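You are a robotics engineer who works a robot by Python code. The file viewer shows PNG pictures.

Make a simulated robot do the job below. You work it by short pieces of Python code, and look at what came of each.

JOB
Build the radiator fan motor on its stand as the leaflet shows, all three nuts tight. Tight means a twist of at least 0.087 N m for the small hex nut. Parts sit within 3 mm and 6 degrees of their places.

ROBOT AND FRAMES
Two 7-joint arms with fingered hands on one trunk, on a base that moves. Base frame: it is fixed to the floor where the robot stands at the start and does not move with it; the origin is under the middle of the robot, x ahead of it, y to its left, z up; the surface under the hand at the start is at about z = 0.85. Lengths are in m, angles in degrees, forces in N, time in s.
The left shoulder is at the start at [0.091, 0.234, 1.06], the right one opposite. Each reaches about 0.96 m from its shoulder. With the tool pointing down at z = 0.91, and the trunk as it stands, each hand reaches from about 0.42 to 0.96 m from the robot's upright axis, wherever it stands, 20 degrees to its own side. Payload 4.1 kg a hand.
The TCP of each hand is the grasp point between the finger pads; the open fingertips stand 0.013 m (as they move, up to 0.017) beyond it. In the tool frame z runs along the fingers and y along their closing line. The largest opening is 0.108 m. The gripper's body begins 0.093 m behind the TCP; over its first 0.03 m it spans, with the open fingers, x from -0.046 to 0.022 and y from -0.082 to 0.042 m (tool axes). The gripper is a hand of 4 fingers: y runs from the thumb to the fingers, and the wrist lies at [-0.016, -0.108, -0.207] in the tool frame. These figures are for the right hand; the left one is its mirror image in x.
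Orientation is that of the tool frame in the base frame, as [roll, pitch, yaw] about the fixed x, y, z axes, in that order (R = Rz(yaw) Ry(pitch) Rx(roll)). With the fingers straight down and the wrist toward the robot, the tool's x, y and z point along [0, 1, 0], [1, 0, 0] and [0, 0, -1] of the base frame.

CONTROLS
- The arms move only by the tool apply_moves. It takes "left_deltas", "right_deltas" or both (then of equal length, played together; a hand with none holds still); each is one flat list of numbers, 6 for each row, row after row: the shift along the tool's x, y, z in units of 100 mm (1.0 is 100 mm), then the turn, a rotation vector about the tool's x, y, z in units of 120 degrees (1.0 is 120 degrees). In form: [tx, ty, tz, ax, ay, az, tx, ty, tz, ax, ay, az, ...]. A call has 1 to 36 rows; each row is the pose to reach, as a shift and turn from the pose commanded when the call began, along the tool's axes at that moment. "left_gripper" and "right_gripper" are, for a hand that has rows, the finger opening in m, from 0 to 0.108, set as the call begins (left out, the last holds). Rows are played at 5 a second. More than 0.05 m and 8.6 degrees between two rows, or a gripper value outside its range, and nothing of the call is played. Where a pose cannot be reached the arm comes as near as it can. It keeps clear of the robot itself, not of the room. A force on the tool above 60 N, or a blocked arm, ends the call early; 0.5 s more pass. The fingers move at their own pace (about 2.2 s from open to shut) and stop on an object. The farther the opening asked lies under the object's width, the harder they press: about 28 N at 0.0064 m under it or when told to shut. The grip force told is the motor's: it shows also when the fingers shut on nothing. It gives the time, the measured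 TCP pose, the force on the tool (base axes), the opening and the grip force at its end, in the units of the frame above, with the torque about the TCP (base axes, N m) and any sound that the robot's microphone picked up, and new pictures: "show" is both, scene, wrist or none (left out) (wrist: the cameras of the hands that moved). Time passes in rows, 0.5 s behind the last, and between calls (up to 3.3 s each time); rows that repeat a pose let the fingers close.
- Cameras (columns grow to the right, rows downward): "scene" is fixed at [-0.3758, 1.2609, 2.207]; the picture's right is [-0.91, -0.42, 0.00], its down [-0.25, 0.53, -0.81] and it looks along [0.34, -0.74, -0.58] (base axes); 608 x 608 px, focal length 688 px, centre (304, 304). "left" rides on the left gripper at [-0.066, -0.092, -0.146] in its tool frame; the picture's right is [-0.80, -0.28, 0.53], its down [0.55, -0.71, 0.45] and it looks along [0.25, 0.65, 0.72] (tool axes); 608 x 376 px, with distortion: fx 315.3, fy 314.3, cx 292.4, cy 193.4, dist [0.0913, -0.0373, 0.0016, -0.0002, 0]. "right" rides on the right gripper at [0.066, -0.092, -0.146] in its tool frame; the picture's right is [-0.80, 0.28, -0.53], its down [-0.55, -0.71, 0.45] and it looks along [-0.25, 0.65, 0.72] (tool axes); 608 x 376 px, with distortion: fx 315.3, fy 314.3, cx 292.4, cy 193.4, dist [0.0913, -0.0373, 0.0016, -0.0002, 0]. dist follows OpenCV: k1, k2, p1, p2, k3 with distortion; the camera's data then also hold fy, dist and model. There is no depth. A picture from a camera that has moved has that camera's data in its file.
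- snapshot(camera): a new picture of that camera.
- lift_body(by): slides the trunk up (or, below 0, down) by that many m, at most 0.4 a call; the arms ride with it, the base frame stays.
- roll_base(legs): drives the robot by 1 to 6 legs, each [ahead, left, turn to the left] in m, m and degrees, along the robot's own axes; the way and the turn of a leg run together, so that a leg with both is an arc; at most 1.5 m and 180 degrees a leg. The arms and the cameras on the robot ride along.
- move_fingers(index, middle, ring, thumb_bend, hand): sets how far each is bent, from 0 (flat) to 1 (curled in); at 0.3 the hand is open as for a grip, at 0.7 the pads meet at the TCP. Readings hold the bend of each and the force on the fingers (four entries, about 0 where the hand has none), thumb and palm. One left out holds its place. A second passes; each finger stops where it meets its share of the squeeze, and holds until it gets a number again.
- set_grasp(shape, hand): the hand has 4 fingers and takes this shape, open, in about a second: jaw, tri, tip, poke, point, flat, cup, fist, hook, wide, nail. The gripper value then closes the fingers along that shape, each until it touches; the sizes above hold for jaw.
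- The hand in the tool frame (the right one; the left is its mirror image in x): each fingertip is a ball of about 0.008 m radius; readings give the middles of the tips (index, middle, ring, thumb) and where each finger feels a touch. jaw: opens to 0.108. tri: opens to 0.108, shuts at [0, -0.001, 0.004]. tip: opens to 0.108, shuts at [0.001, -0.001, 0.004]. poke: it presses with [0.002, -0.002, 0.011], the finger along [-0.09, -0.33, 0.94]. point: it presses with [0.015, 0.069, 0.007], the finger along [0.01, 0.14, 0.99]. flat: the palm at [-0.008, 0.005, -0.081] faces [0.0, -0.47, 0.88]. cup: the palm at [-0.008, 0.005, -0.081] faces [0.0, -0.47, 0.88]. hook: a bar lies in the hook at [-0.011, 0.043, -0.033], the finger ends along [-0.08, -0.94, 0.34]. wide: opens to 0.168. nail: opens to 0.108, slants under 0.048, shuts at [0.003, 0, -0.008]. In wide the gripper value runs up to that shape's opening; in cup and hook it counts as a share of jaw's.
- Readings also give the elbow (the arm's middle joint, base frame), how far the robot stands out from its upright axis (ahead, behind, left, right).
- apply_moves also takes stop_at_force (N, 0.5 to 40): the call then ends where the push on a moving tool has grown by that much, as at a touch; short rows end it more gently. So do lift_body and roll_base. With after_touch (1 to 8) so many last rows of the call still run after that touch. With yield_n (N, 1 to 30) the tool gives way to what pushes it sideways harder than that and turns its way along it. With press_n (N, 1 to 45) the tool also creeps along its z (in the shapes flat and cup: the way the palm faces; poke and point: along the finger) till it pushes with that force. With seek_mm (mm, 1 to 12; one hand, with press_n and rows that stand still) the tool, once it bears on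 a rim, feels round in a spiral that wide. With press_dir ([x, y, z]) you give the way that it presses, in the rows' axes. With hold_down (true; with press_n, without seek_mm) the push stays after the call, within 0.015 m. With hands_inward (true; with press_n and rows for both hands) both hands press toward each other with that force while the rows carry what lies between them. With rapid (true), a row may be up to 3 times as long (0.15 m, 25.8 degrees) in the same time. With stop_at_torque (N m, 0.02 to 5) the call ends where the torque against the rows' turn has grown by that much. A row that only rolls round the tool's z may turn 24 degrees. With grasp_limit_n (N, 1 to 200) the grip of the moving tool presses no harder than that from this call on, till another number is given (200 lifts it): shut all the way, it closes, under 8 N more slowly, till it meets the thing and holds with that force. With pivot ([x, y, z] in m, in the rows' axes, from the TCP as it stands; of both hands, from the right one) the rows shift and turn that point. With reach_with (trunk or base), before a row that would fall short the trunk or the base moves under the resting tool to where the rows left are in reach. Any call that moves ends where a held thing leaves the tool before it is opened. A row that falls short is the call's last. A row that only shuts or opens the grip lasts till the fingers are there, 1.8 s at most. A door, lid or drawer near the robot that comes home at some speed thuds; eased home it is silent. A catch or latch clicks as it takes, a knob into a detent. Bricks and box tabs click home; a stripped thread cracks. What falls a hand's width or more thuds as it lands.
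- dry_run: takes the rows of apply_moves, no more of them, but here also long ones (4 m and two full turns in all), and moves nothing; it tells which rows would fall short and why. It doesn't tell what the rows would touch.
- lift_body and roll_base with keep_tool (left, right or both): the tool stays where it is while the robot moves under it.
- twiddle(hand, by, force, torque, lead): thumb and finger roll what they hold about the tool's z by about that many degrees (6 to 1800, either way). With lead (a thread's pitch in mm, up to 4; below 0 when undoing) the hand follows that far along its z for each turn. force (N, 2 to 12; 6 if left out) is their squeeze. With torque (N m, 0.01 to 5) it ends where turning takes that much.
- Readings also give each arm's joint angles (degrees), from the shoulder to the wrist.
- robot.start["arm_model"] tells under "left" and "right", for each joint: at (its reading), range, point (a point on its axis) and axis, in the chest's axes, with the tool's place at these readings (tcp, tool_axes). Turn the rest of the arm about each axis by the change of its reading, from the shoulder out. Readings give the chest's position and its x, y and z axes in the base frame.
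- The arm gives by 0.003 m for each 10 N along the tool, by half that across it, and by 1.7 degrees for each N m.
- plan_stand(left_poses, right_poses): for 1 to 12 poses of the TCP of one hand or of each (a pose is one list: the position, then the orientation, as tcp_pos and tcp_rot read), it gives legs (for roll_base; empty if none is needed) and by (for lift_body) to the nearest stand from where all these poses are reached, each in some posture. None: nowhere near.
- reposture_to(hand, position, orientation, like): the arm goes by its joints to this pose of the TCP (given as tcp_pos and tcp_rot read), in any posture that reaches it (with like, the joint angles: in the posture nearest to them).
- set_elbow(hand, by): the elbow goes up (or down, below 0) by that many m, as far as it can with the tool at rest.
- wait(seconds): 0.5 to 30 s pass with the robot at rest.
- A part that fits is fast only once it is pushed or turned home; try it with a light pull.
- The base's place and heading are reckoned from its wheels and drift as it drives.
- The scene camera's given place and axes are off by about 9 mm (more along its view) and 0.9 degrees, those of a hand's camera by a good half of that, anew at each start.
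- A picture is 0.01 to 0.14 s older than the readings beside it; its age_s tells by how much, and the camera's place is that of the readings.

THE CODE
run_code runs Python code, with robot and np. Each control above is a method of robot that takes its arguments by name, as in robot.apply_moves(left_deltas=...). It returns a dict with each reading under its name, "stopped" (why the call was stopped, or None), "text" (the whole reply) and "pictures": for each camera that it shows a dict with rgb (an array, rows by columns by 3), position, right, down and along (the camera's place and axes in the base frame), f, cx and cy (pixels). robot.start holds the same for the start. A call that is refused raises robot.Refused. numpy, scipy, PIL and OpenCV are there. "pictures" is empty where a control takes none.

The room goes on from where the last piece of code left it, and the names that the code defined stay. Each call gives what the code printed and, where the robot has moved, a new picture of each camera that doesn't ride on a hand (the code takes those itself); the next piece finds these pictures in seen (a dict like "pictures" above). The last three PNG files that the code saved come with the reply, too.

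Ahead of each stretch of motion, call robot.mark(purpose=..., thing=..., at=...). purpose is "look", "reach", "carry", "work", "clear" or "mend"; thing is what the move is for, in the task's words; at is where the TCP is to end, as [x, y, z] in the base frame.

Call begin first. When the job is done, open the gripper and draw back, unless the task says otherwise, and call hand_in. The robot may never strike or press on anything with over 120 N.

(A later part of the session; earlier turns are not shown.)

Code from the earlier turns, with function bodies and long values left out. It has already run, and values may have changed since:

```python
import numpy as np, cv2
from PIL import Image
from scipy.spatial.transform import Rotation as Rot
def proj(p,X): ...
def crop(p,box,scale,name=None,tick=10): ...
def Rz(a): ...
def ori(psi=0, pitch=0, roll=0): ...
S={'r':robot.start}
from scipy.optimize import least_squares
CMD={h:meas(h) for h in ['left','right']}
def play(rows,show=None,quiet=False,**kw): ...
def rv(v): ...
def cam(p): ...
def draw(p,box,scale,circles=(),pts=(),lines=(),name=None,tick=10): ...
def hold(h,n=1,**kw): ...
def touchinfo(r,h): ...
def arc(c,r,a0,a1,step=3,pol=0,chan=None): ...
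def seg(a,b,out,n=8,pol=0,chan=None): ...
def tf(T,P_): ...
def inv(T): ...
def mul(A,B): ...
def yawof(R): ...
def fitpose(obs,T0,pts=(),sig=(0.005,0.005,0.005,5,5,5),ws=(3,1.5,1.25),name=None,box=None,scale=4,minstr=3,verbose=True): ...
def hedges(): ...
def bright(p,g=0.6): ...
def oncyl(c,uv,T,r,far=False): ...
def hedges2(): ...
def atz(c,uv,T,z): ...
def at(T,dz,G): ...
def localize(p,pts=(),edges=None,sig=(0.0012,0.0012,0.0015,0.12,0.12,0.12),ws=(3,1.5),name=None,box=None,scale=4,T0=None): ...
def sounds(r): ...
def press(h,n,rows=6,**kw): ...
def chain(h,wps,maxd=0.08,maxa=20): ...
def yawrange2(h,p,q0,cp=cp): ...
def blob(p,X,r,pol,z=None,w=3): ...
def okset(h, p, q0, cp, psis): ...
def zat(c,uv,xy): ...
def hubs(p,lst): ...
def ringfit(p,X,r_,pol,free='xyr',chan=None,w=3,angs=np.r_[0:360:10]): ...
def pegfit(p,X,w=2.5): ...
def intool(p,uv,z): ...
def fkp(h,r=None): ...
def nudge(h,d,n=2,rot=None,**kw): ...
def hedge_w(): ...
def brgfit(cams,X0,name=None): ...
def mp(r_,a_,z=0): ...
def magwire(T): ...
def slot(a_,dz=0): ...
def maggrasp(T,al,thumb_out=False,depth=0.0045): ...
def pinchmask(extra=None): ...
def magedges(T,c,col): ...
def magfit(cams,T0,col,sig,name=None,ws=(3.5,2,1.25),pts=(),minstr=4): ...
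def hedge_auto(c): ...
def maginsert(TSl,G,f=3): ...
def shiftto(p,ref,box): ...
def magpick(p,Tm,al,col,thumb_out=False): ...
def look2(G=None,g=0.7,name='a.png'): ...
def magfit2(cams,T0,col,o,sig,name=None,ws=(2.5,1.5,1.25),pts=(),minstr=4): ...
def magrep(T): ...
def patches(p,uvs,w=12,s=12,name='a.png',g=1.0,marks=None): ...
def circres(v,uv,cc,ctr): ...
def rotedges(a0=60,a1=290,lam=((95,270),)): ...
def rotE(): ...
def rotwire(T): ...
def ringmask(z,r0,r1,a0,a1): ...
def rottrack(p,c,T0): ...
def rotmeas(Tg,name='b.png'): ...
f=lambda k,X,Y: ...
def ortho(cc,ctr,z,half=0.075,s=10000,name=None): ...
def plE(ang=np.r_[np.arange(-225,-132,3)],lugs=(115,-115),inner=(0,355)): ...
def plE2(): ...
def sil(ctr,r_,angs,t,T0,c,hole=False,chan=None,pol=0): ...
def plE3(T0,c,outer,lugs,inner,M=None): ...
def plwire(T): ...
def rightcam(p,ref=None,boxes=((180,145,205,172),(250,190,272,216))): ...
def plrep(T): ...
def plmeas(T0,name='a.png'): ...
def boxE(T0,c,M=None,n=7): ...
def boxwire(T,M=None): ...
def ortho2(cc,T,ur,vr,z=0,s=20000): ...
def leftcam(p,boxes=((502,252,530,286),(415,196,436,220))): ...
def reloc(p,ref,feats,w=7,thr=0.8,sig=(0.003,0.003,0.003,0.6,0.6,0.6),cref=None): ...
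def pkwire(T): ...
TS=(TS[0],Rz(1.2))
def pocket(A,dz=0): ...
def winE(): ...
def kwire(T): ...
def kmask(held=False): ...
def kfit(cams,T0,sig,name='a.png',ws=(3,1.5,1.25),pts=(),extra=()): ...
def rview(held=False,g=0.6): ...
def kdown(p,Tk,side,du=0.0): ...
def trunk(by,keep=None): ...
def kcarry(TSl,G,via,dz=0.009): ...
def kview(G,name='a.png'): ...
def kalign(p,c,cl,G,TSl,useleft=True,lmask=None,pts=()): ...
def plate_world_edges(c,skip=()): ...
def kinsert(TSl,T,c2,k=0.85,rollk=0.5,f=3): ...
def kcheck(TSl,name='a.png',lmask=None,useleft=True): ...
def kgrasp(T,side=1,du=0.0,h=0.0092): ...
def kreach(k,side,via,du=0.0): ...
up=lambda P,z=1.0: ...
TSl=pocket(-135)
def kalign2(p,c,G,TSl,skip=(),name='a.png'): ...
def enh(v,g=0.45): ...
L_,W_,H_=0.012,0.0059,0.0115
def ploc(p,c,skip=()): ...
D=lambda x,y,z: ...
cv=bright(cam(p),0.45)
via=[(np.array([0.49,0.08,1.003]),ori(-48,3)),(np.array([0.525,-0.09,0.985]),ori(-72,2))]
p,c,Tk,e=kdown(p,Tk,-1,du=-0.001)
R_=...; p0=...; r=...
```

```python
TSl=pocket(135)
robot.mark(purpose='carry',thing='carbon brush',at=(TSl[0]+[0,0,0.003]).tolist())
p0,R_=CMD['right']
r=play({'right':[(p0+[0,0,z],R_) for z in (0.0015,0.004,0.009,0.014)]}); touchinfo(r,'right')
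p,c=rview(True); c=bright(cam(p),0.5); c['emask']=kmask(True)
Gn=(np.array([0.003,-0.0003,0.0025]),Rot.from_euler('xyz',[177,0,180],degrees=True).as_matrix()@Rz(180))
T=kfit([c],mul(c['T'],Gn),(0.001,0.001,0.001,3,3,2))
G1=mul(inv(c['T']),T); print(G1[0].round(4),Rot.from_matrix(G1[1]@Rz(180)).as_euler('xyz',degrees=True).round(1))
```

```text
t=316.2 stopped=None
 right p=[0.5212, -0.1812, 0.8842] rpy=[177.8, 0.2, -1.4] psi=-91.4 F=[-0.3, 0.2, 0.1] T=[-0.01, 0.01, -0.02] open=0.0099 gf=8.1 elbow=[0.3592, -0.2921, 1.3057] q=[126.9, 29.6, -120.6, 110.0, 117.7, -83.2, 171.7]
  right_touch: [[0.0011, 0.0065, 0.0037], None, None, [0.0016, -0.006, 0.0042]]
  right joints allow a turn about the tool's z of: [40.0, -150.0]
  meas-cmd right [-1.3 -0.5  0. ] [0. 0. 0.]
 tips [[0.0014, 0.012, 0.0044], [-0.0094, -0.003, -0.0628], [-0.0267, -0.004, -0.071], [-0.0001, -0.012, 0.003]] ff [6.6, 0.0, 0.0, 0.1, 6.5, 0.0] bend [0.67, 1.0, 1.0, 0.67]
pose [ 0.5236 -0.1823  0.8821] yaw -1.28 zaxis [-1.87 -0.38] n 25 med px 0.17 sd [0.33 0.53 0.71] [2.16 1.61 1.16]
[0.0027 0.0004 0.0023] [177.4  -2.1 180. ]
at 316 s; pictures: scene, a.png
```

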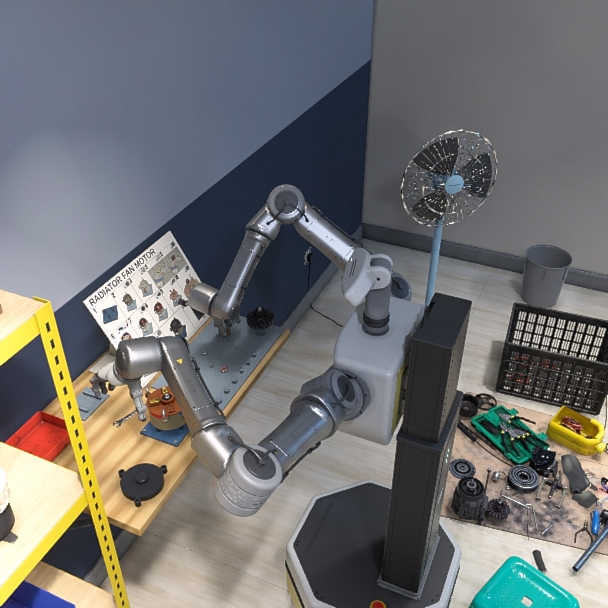

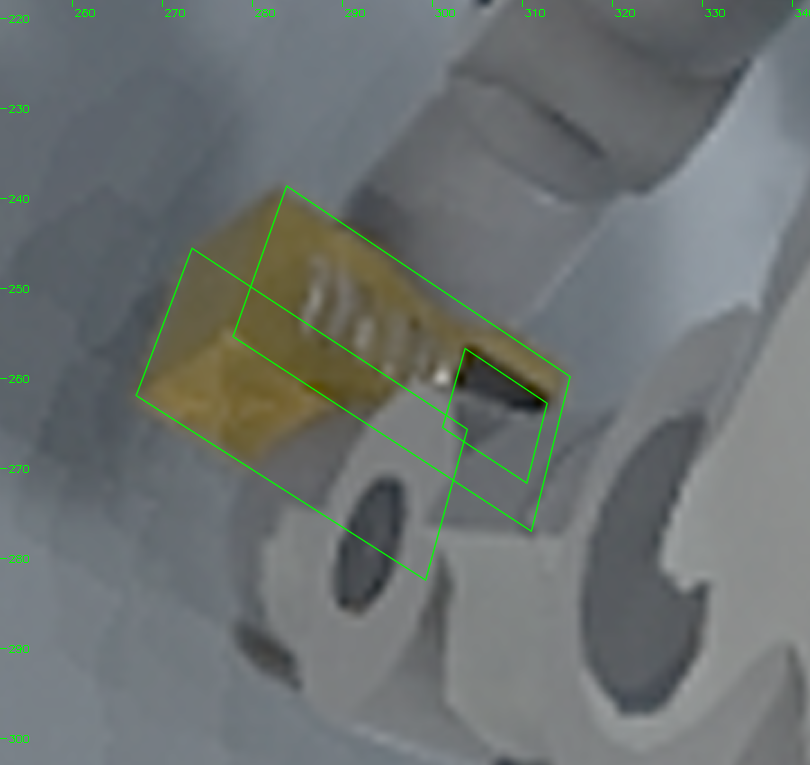

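```python
G=(np.array([0.0027,0.0003,0.0023]),Rot.from_euler('xyz',[177.4,-0.8,180],degrees=True).as_matrix()@Rz(180))
p0,R_=CMD['right']
via=[(p0+[0.006,0.006,0.05],ori(-84,2)),(np.array([0.525,-0.06,0.985]),ori(-42,2)),(np.array([0.495,0.09,1.008]),ori(8,3)),(np.array([0.458,0.205,1.008]),ori(42,3))]
TSo=(TSl[0]+TSl[1]@np.array([0.002,0,0]),TSl[1])
r=kcarry(TSo,G,via,dz=0.0095)
p,c,pl,cl=kview(G,name='c.png'); c2,T,G2=kalign2(p,c,G,TSl)
```

```text
[0.4561 0.2224 0.9623] 46.16370725583377
22 every row is in reach
right fingertips at the last pose, as now bent (base frame): [[0.464, 0.232, 0.95], [0.458, 0.212, 1.016], [0.47, 0.199, 1.024], [0.448, 0.214, 0.949]]
t=321.1 stopped=None
 right p=[0.4573, 0.2225, 0.9625] rpy=[177.5, 0.6, 136.2] psi=46.2 F=[-0.9, -0.9, 0.4] T=[-0.01, -0.01, 0.01] open=0.0096 gf=8.2 elbow=[0.362, -0.1991, 1.2801] q=[125.1, 16.1, -96.5, 103.2, 73.1, -44.5, 83.4]
  right_touch: [[0.0007, 0.0066, 0.004], None, None, [0.002, -0.0045, 0.0039]]
  right joints allow a turn about the tool's z of: [30.0, -110.0]
  meas-cmd right [1.2 0.1 0.2] [0.07 0.21 0.04]
 tips [[0.0014, 0.012, 0.0044], [-0.0094, -0.003, -0.0628], [-0.0267, -0.004, -0.071], [0.0003, -0.0111, 0.003]] ff [7.0, 0.0, 0.1, 0.0, 6.9, 0.0] bend [0.67, 1.0, 1.0, 0.67]
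left shift [0.26 0.25] [0.96, 0.98]
localize d [ 0.1  0.9 -0.6] [-0.05  0.    0.53] res []
pose [0.4552 0.2245 0.9598] yaw 136.46 zaxis [-0.13 -0.57] n 23 med px 0.10 sd [0.31 0.15 0.38] [1.16 1.28 0.94]
bottom in pocket frame [ 1.51 -0.54  9.35] rpy [-0.5 -0.3  0.3]
at 321 s; pictures: scene, c.png, a.png, b.png
```

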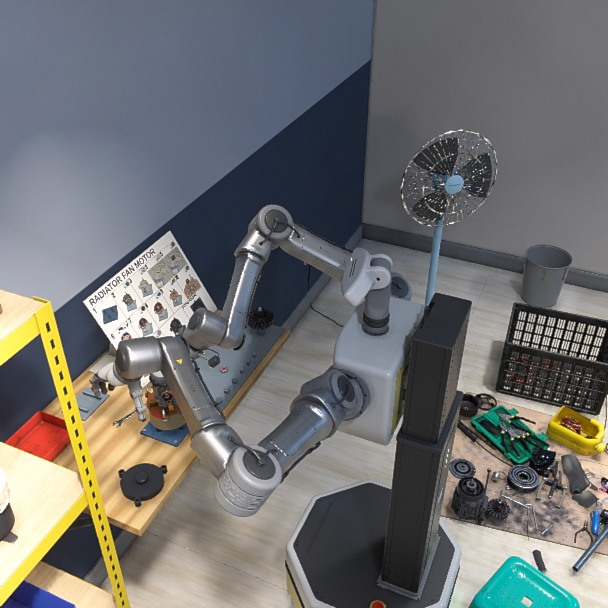

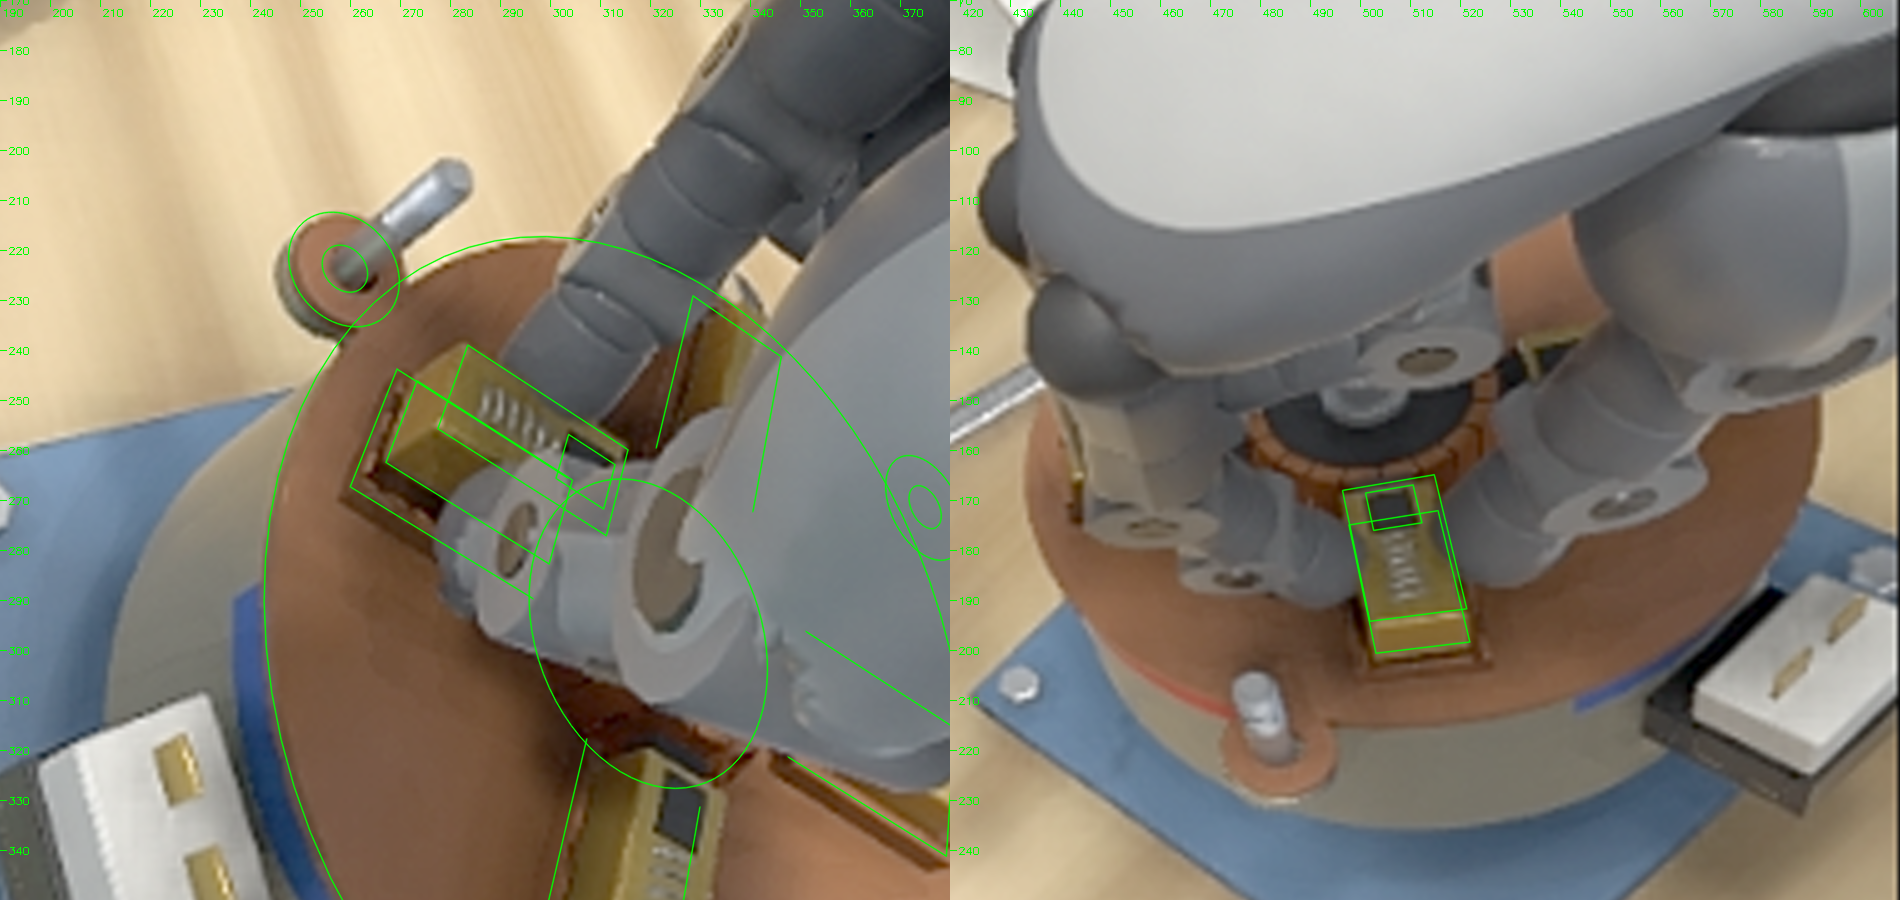

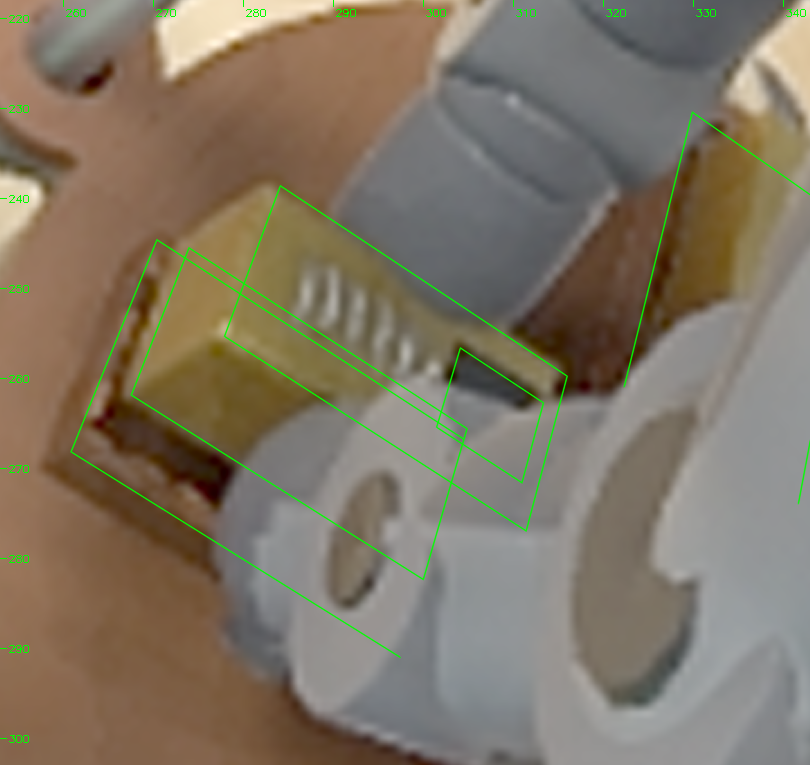

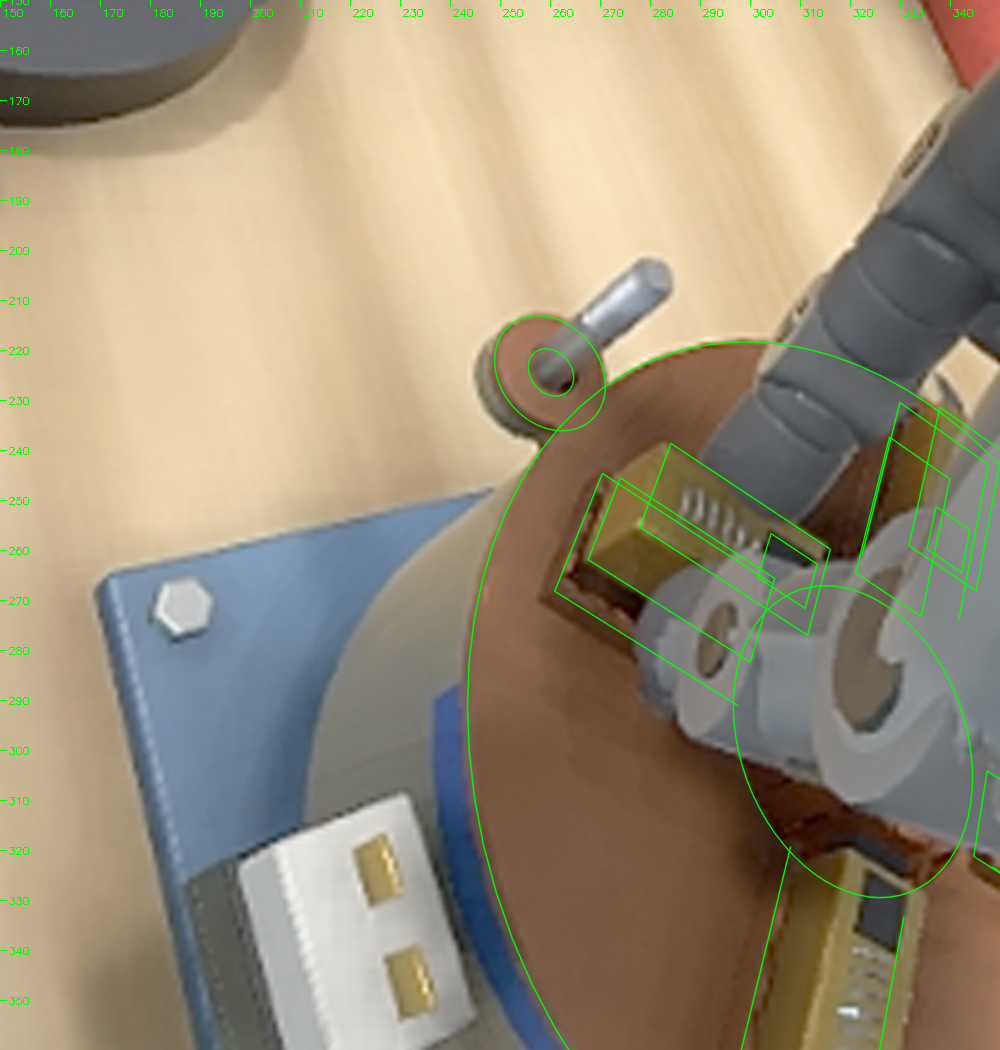

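```python
p0,R_=CMD['right']; f0=fkp('right'); D=lambda x,y,z:p0+TSl[1]@np.array([x,y,z])/1000
r=play({'right':[(D(*v),R_) for v in ((-0.9,0.1,-1.5),(-1.1,0.1,-3.5),(-1.1,0.1,-5.5),(-1.1,0.1,-7.0),(-1.1,0.1,-8.0))]},stop_at_force=3); touchinfo(r,'right'); sounds(r)
print((TSl[1].T@(fkp('right')-f0)*1000).round(1))
p,c,pl,cl=kview(G,name='c.png'); c2,T,G2=kalign2(p,c,G,TSl)
```

```text
CMD reset to measured
t=322.9 stopped=stopped in row 5 (right hand): the force on the tool changed by as much as was asked; the commanded pose now lies on the row's line, as far along as the tool got
 right p=[0.4559, 0.221, 0.9565] rpy=[177.4, 0.7, 136.2] psi=46.2 F=[0.4, -0.2, 1.8] T=[-0.01, 0.02, 0.04] open=0.0087 gf=7.2 elbow=[0.3656, -0.1997, 1.2742] q=[124.4, 15.8, -96.8, 103.3, 71.8, -44.5, 84.2]
  right_touch: [[0.0014, 0.0071, 0.0049], None, None, [0.0014, -0.006, 0.0029]]
  right joints allow a turn about the tool's z of: [30.0, -120.0]
  stopped in row 5 (right hand): the force on the tool changed by as much as was asked; the commanded pose now lies on the row's line, as far along as the tool got
  meas-cmd right [0. 0. 0.] [0. 0. 0.]
 tips [[0.0025, 0.009, 0.003], [-0.0094, -0.003, -0.0628], [-0.0267, -0.004, -0.071], [0.001, -0.0082, 0.0022]] ff [6.1, 0.1, 0.0, 0.1, 6.1, 0.0] bend [0.7, 1.0, 1.0, 0.68]
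[-0.3 -0.5 -6.6]
left shift [0.18 0.22] [0.97, 0.99]
localize d [ 0.5  0.2 -0.9] [-0.01  0.03  0.85] res []
pose [0.4563 0.2236 0.9533] yaw 138.34 zaxis [-0.84  0.23] n 18 med px 0.33 sd [0.32 0.16 0.38] [1.21 1.35 1.04]
bottom in pocket frame [-0.12 -0.77  2.9 ] rpy [-0.4  0.8  2.1]
at 323 s; pictures: scene, c.png, a.png, b.png
```

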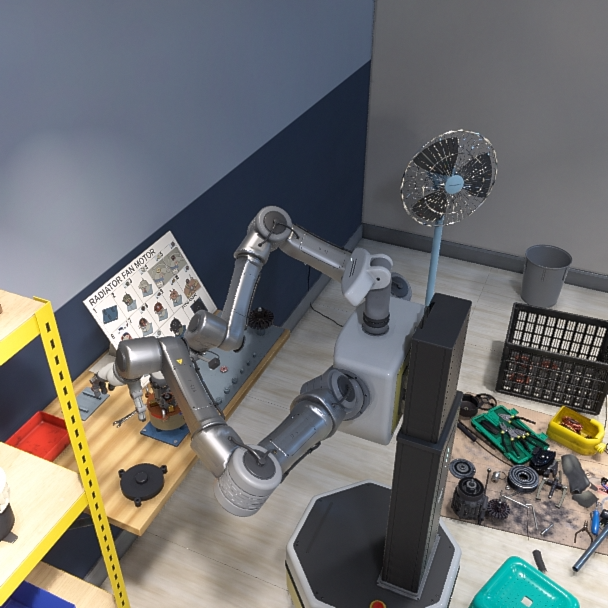

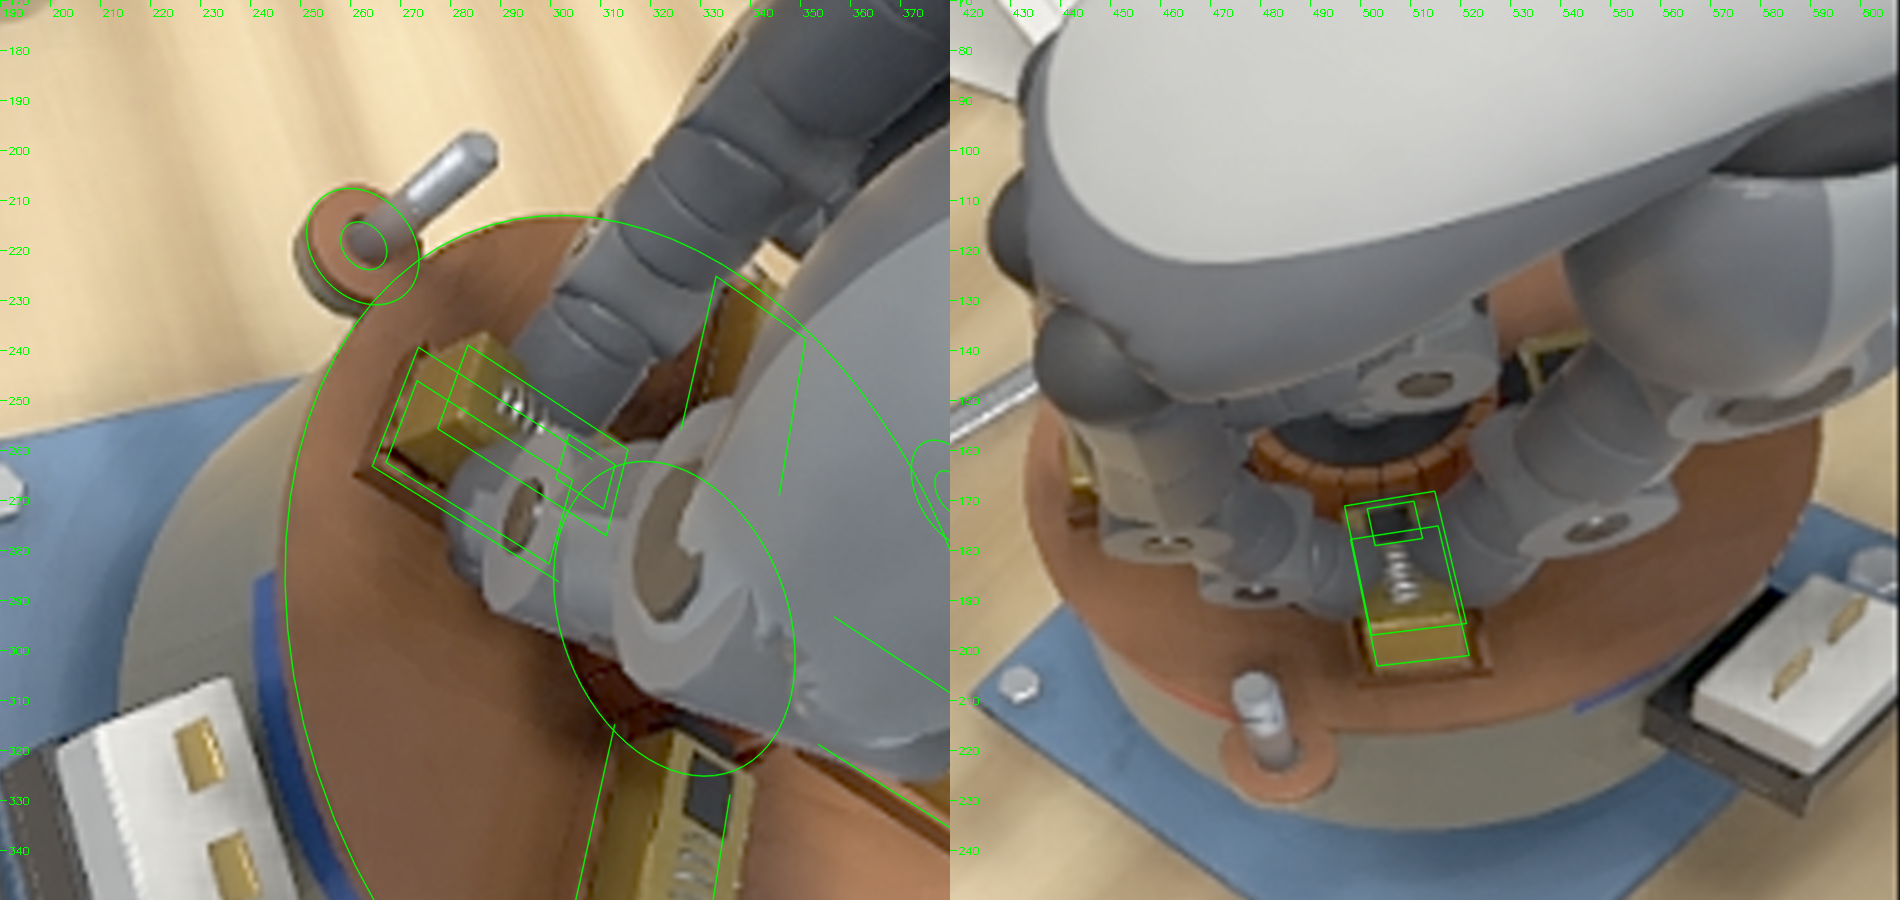

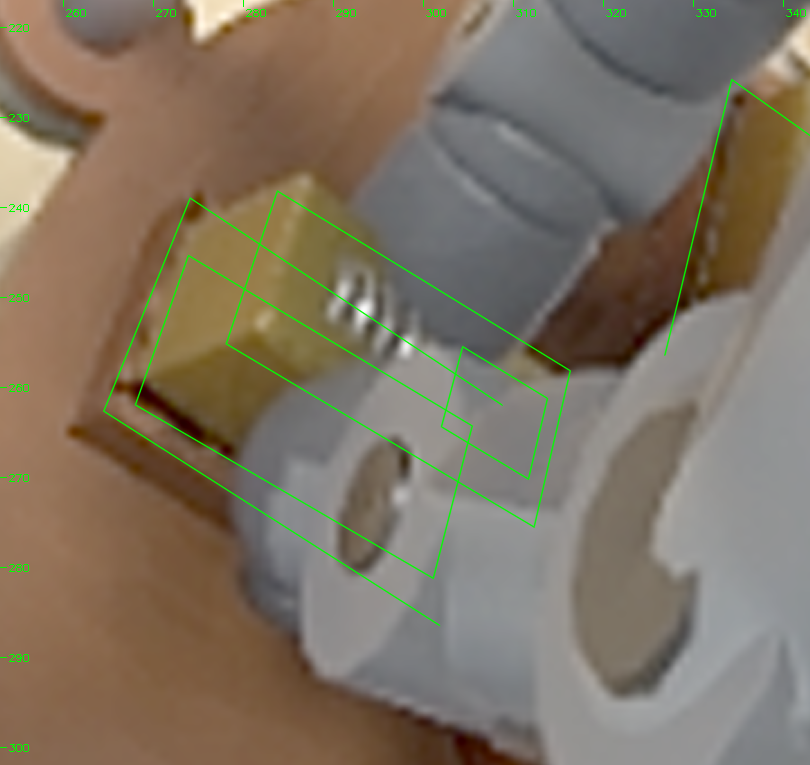

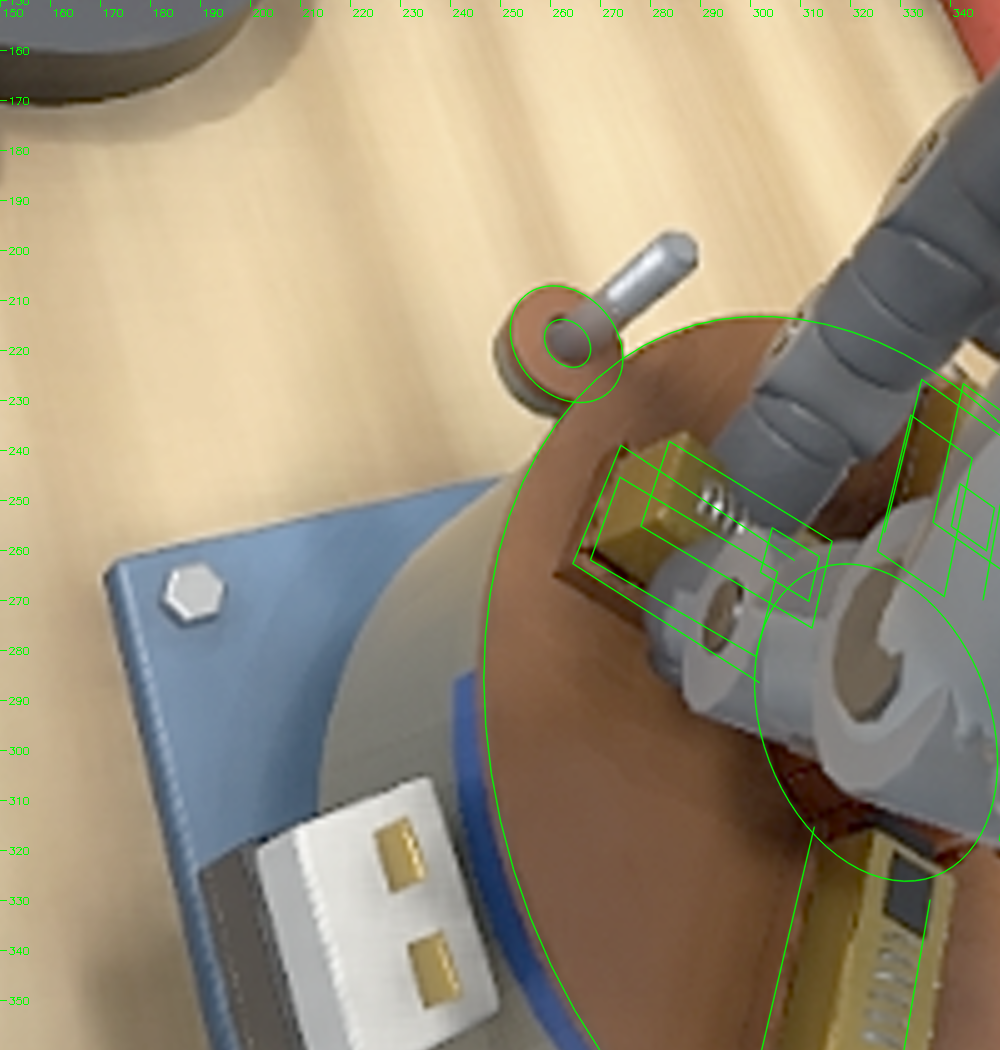

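```python
cv=bright(cam(p),0.5); clb=bright(leftcam(pl),0.5)
Image.fromarray(np.hstack([crop(cv,(255,225,315,280),14,tick=5),crop(clb,(480,160,540,215),14,tick=5)])).save('a.png')
MP2=np.array([(L_,-W_,0),(L_,W_,0),(L_,W_,-H_),(L_,-W_,-H_)]); uv=np.array([(286.9,236.1),(281.7,253.1),(268,259),(273.6,242.3)])
piv0=tf(inv(G),np.array([0.0012,0.0004,0.004]))[0]
def res(x):
    Gx=(x[:3],rv(x[3:])@G[1]); Tx=mul(cv['T'],Gx)
    return np.r_[((proj(cv,tf(Tx,MP2))-uv)/0.5).ravel(),(tf(Gx,piv0)[0]-[0.0014,0.0004,0.004])/[0.001,0.0004,0.0008],x[3]/0.05,x[5]/0.03]
s=least_squares(res,np.r_[G[0],0,0,0],x_scale=[1e-3]*3+[1e-2]*3); Gx=(s.x[:3],rv(s.x[3:])@G[1]); Tx=mul(cv['T'],Gx)
def kreport(Tx):
    Q=mul(inv(TSl),Tx); print('rpy',Rot.from_matrix(Q[1]).as_euler('xyz',degrees=True).round(1))
    for nm,X in (('front bottom',(-L_,0,-H_)),('rear bottom',(L_,0,-H_)),('carbon bottom',(-0.0155,0,-0.0092)),('carbon top',(-0.0155,0,-0.0022))): print('   ',nm,((tf(Q,np.array(X))[0]+[0.033,0,H_])*1000).round(1))
print(s.cost); kreport(Tx)
Image.fromarray(np.hstack([draw(cv,(255,225,315,280),14,tick=5,lines=kwire(Tx)+pkwire(TS)),draw(clb,(480,160,540,215),14,tick=5,lines=kwire(Tx)+pkwire(TS))])).save('b.png')
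```

```text
left shift [0.18 0.22] [0.97, 0.99]
2.042676890923461
rpy [  2.1 -11.    1.1]
    front bottom [23.4 -0.2  1.6]
    rear bottom [47.   0.3  6.2]
    carbon bottom [19.6 -0.3  3.2]
    carbon top [18.2 -0.6 10.1]
at 323 s; pictures: a.png, b.png
```

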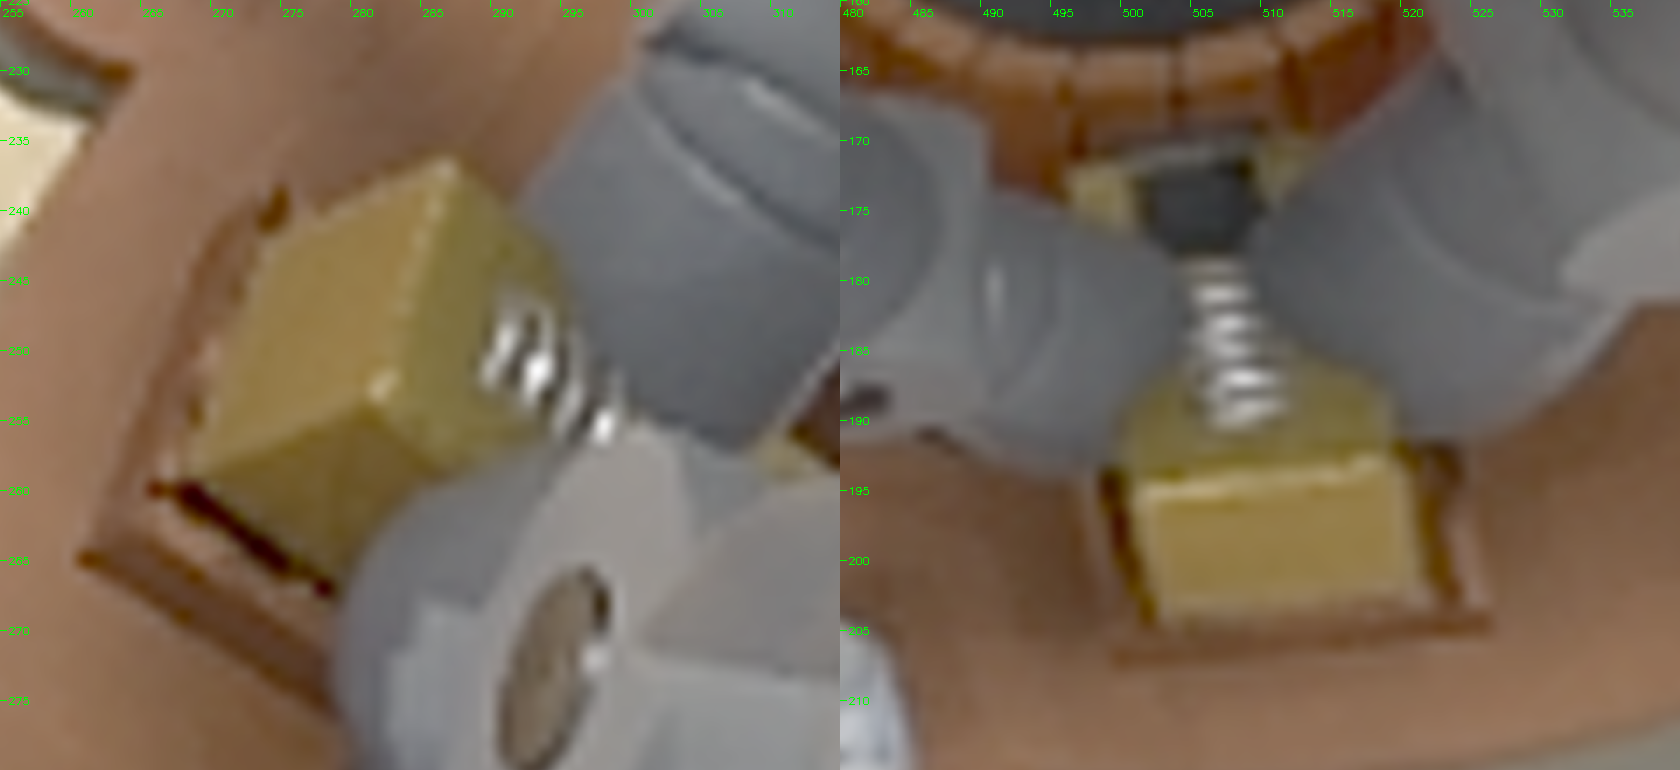

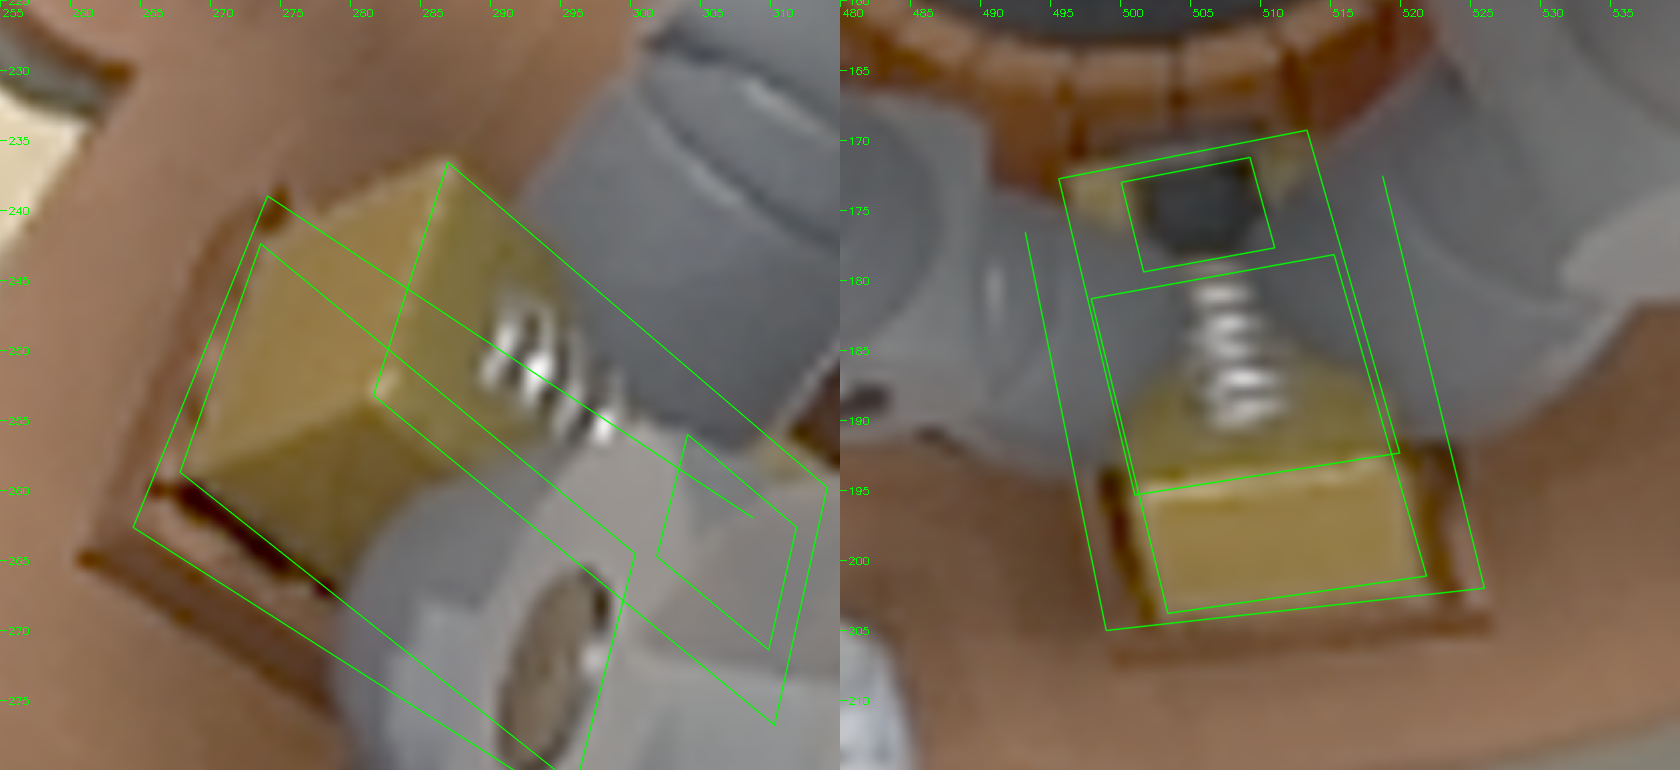

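```python
robot.mark(purpose='mend',thing='carbon brush',at=(TSl[0]+[0,0,0.004]).tolist())
p0,R_=CMD['right']; f0=fkp('right'); pv=np.array([0.0014,0.0004,0.004]); 
def DP(x,y,z,a):
    Rn=rv(TSl[1][:,1]*np.radians(a))@R_
    return p0+R_@pv-Rn@pv+TSl[1]@np.array([x,y,z])/1000,Rn
print(Rot.from_matrix(TSl[1].T@rv(TSl[1][:,1]*np.radians(9))@Tx[1]).as_euler('xyz',degrees=True).round(1))
r=play({'right':[DP(-0.3,0,1.6,1),DP(-0.7,0,2.3,5),DP(-0.8,0,2.3,9),DP(-0.8,0,2.0,9)]},stop_at_force=4); touchinfo(r,'right')
p,c,pl,cl=kview(Gx,name='c.png'); c2=ploc(p,c); Tx=mul(c2['T'],Gx); kreport(Tx)
cv=bright(cam(p),0.5); clb=bright(leftcam(pl),0.5)
Image.fromarray(np.hstack([draw(cv,(255,225,315,280),14,tick=5,lines=kwire(Tx)+pkwire(TS)),draw(clb,(480,160,540,215),14,tick=5,lines=kwire(Tx)+pkwire(TS))])).save('b.png')
```

```text
[ 2.3 -2.   1.1]
t=324.1 stopped=None
 right p=[0.4571, 0.2206, 0.9583] rpy=[177.1, 10.0, 136.0] psi=46.5 F=[0.0, 0.5, -1.1] T=[0.0, 0.0, -0.01] open=0.0083 gf=7.9 elbow=[0.3464, -0.1689, 1.2876] q=[128.5, 12.6, -98.3, 102.6, 71.9, -49.6, 82.9]
  right_touch: [[0.0011, 0.0069, 0.003], None, None, [0.0013, -0.0052, 0.002]]
  right joints allow a turn about the tool's z of: [10.0, -110.0]
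  meas-cmd right [ 1.1 -0.3 -0.4] [ 0.   -0.42 -0.15]
 tips [[0.0007, 0.009, 0.0031], [-0.0094, -0.003, -0.0628], [-0.0267, -0.004, -0.071], [0.001, -0.0082, 0.0022]] ff [5.5, 0.0, 0.0, 0.0, 5.4, 0.1] bend [0.7, 1.0, 1.0, 0.68]
left shift [0.43 0.56] [0.96, 0.97]
localize d [ 0.1  0.1 -1.3] [0.15 0.16 0.34] res []
rpy [ 1.8 -2.   0.5]
    front bottom [20.6  0.1  4.5]
    rear bottom [44.6  0.3  5.3]
    carbon bottom [17.  -0.   6.7]
    carbon top [16.8 -0.3 13.7]
left shift [0.43 0.56] [0.96, 0.97]
at 324 s; pictures: scene, c.png, b.png
```

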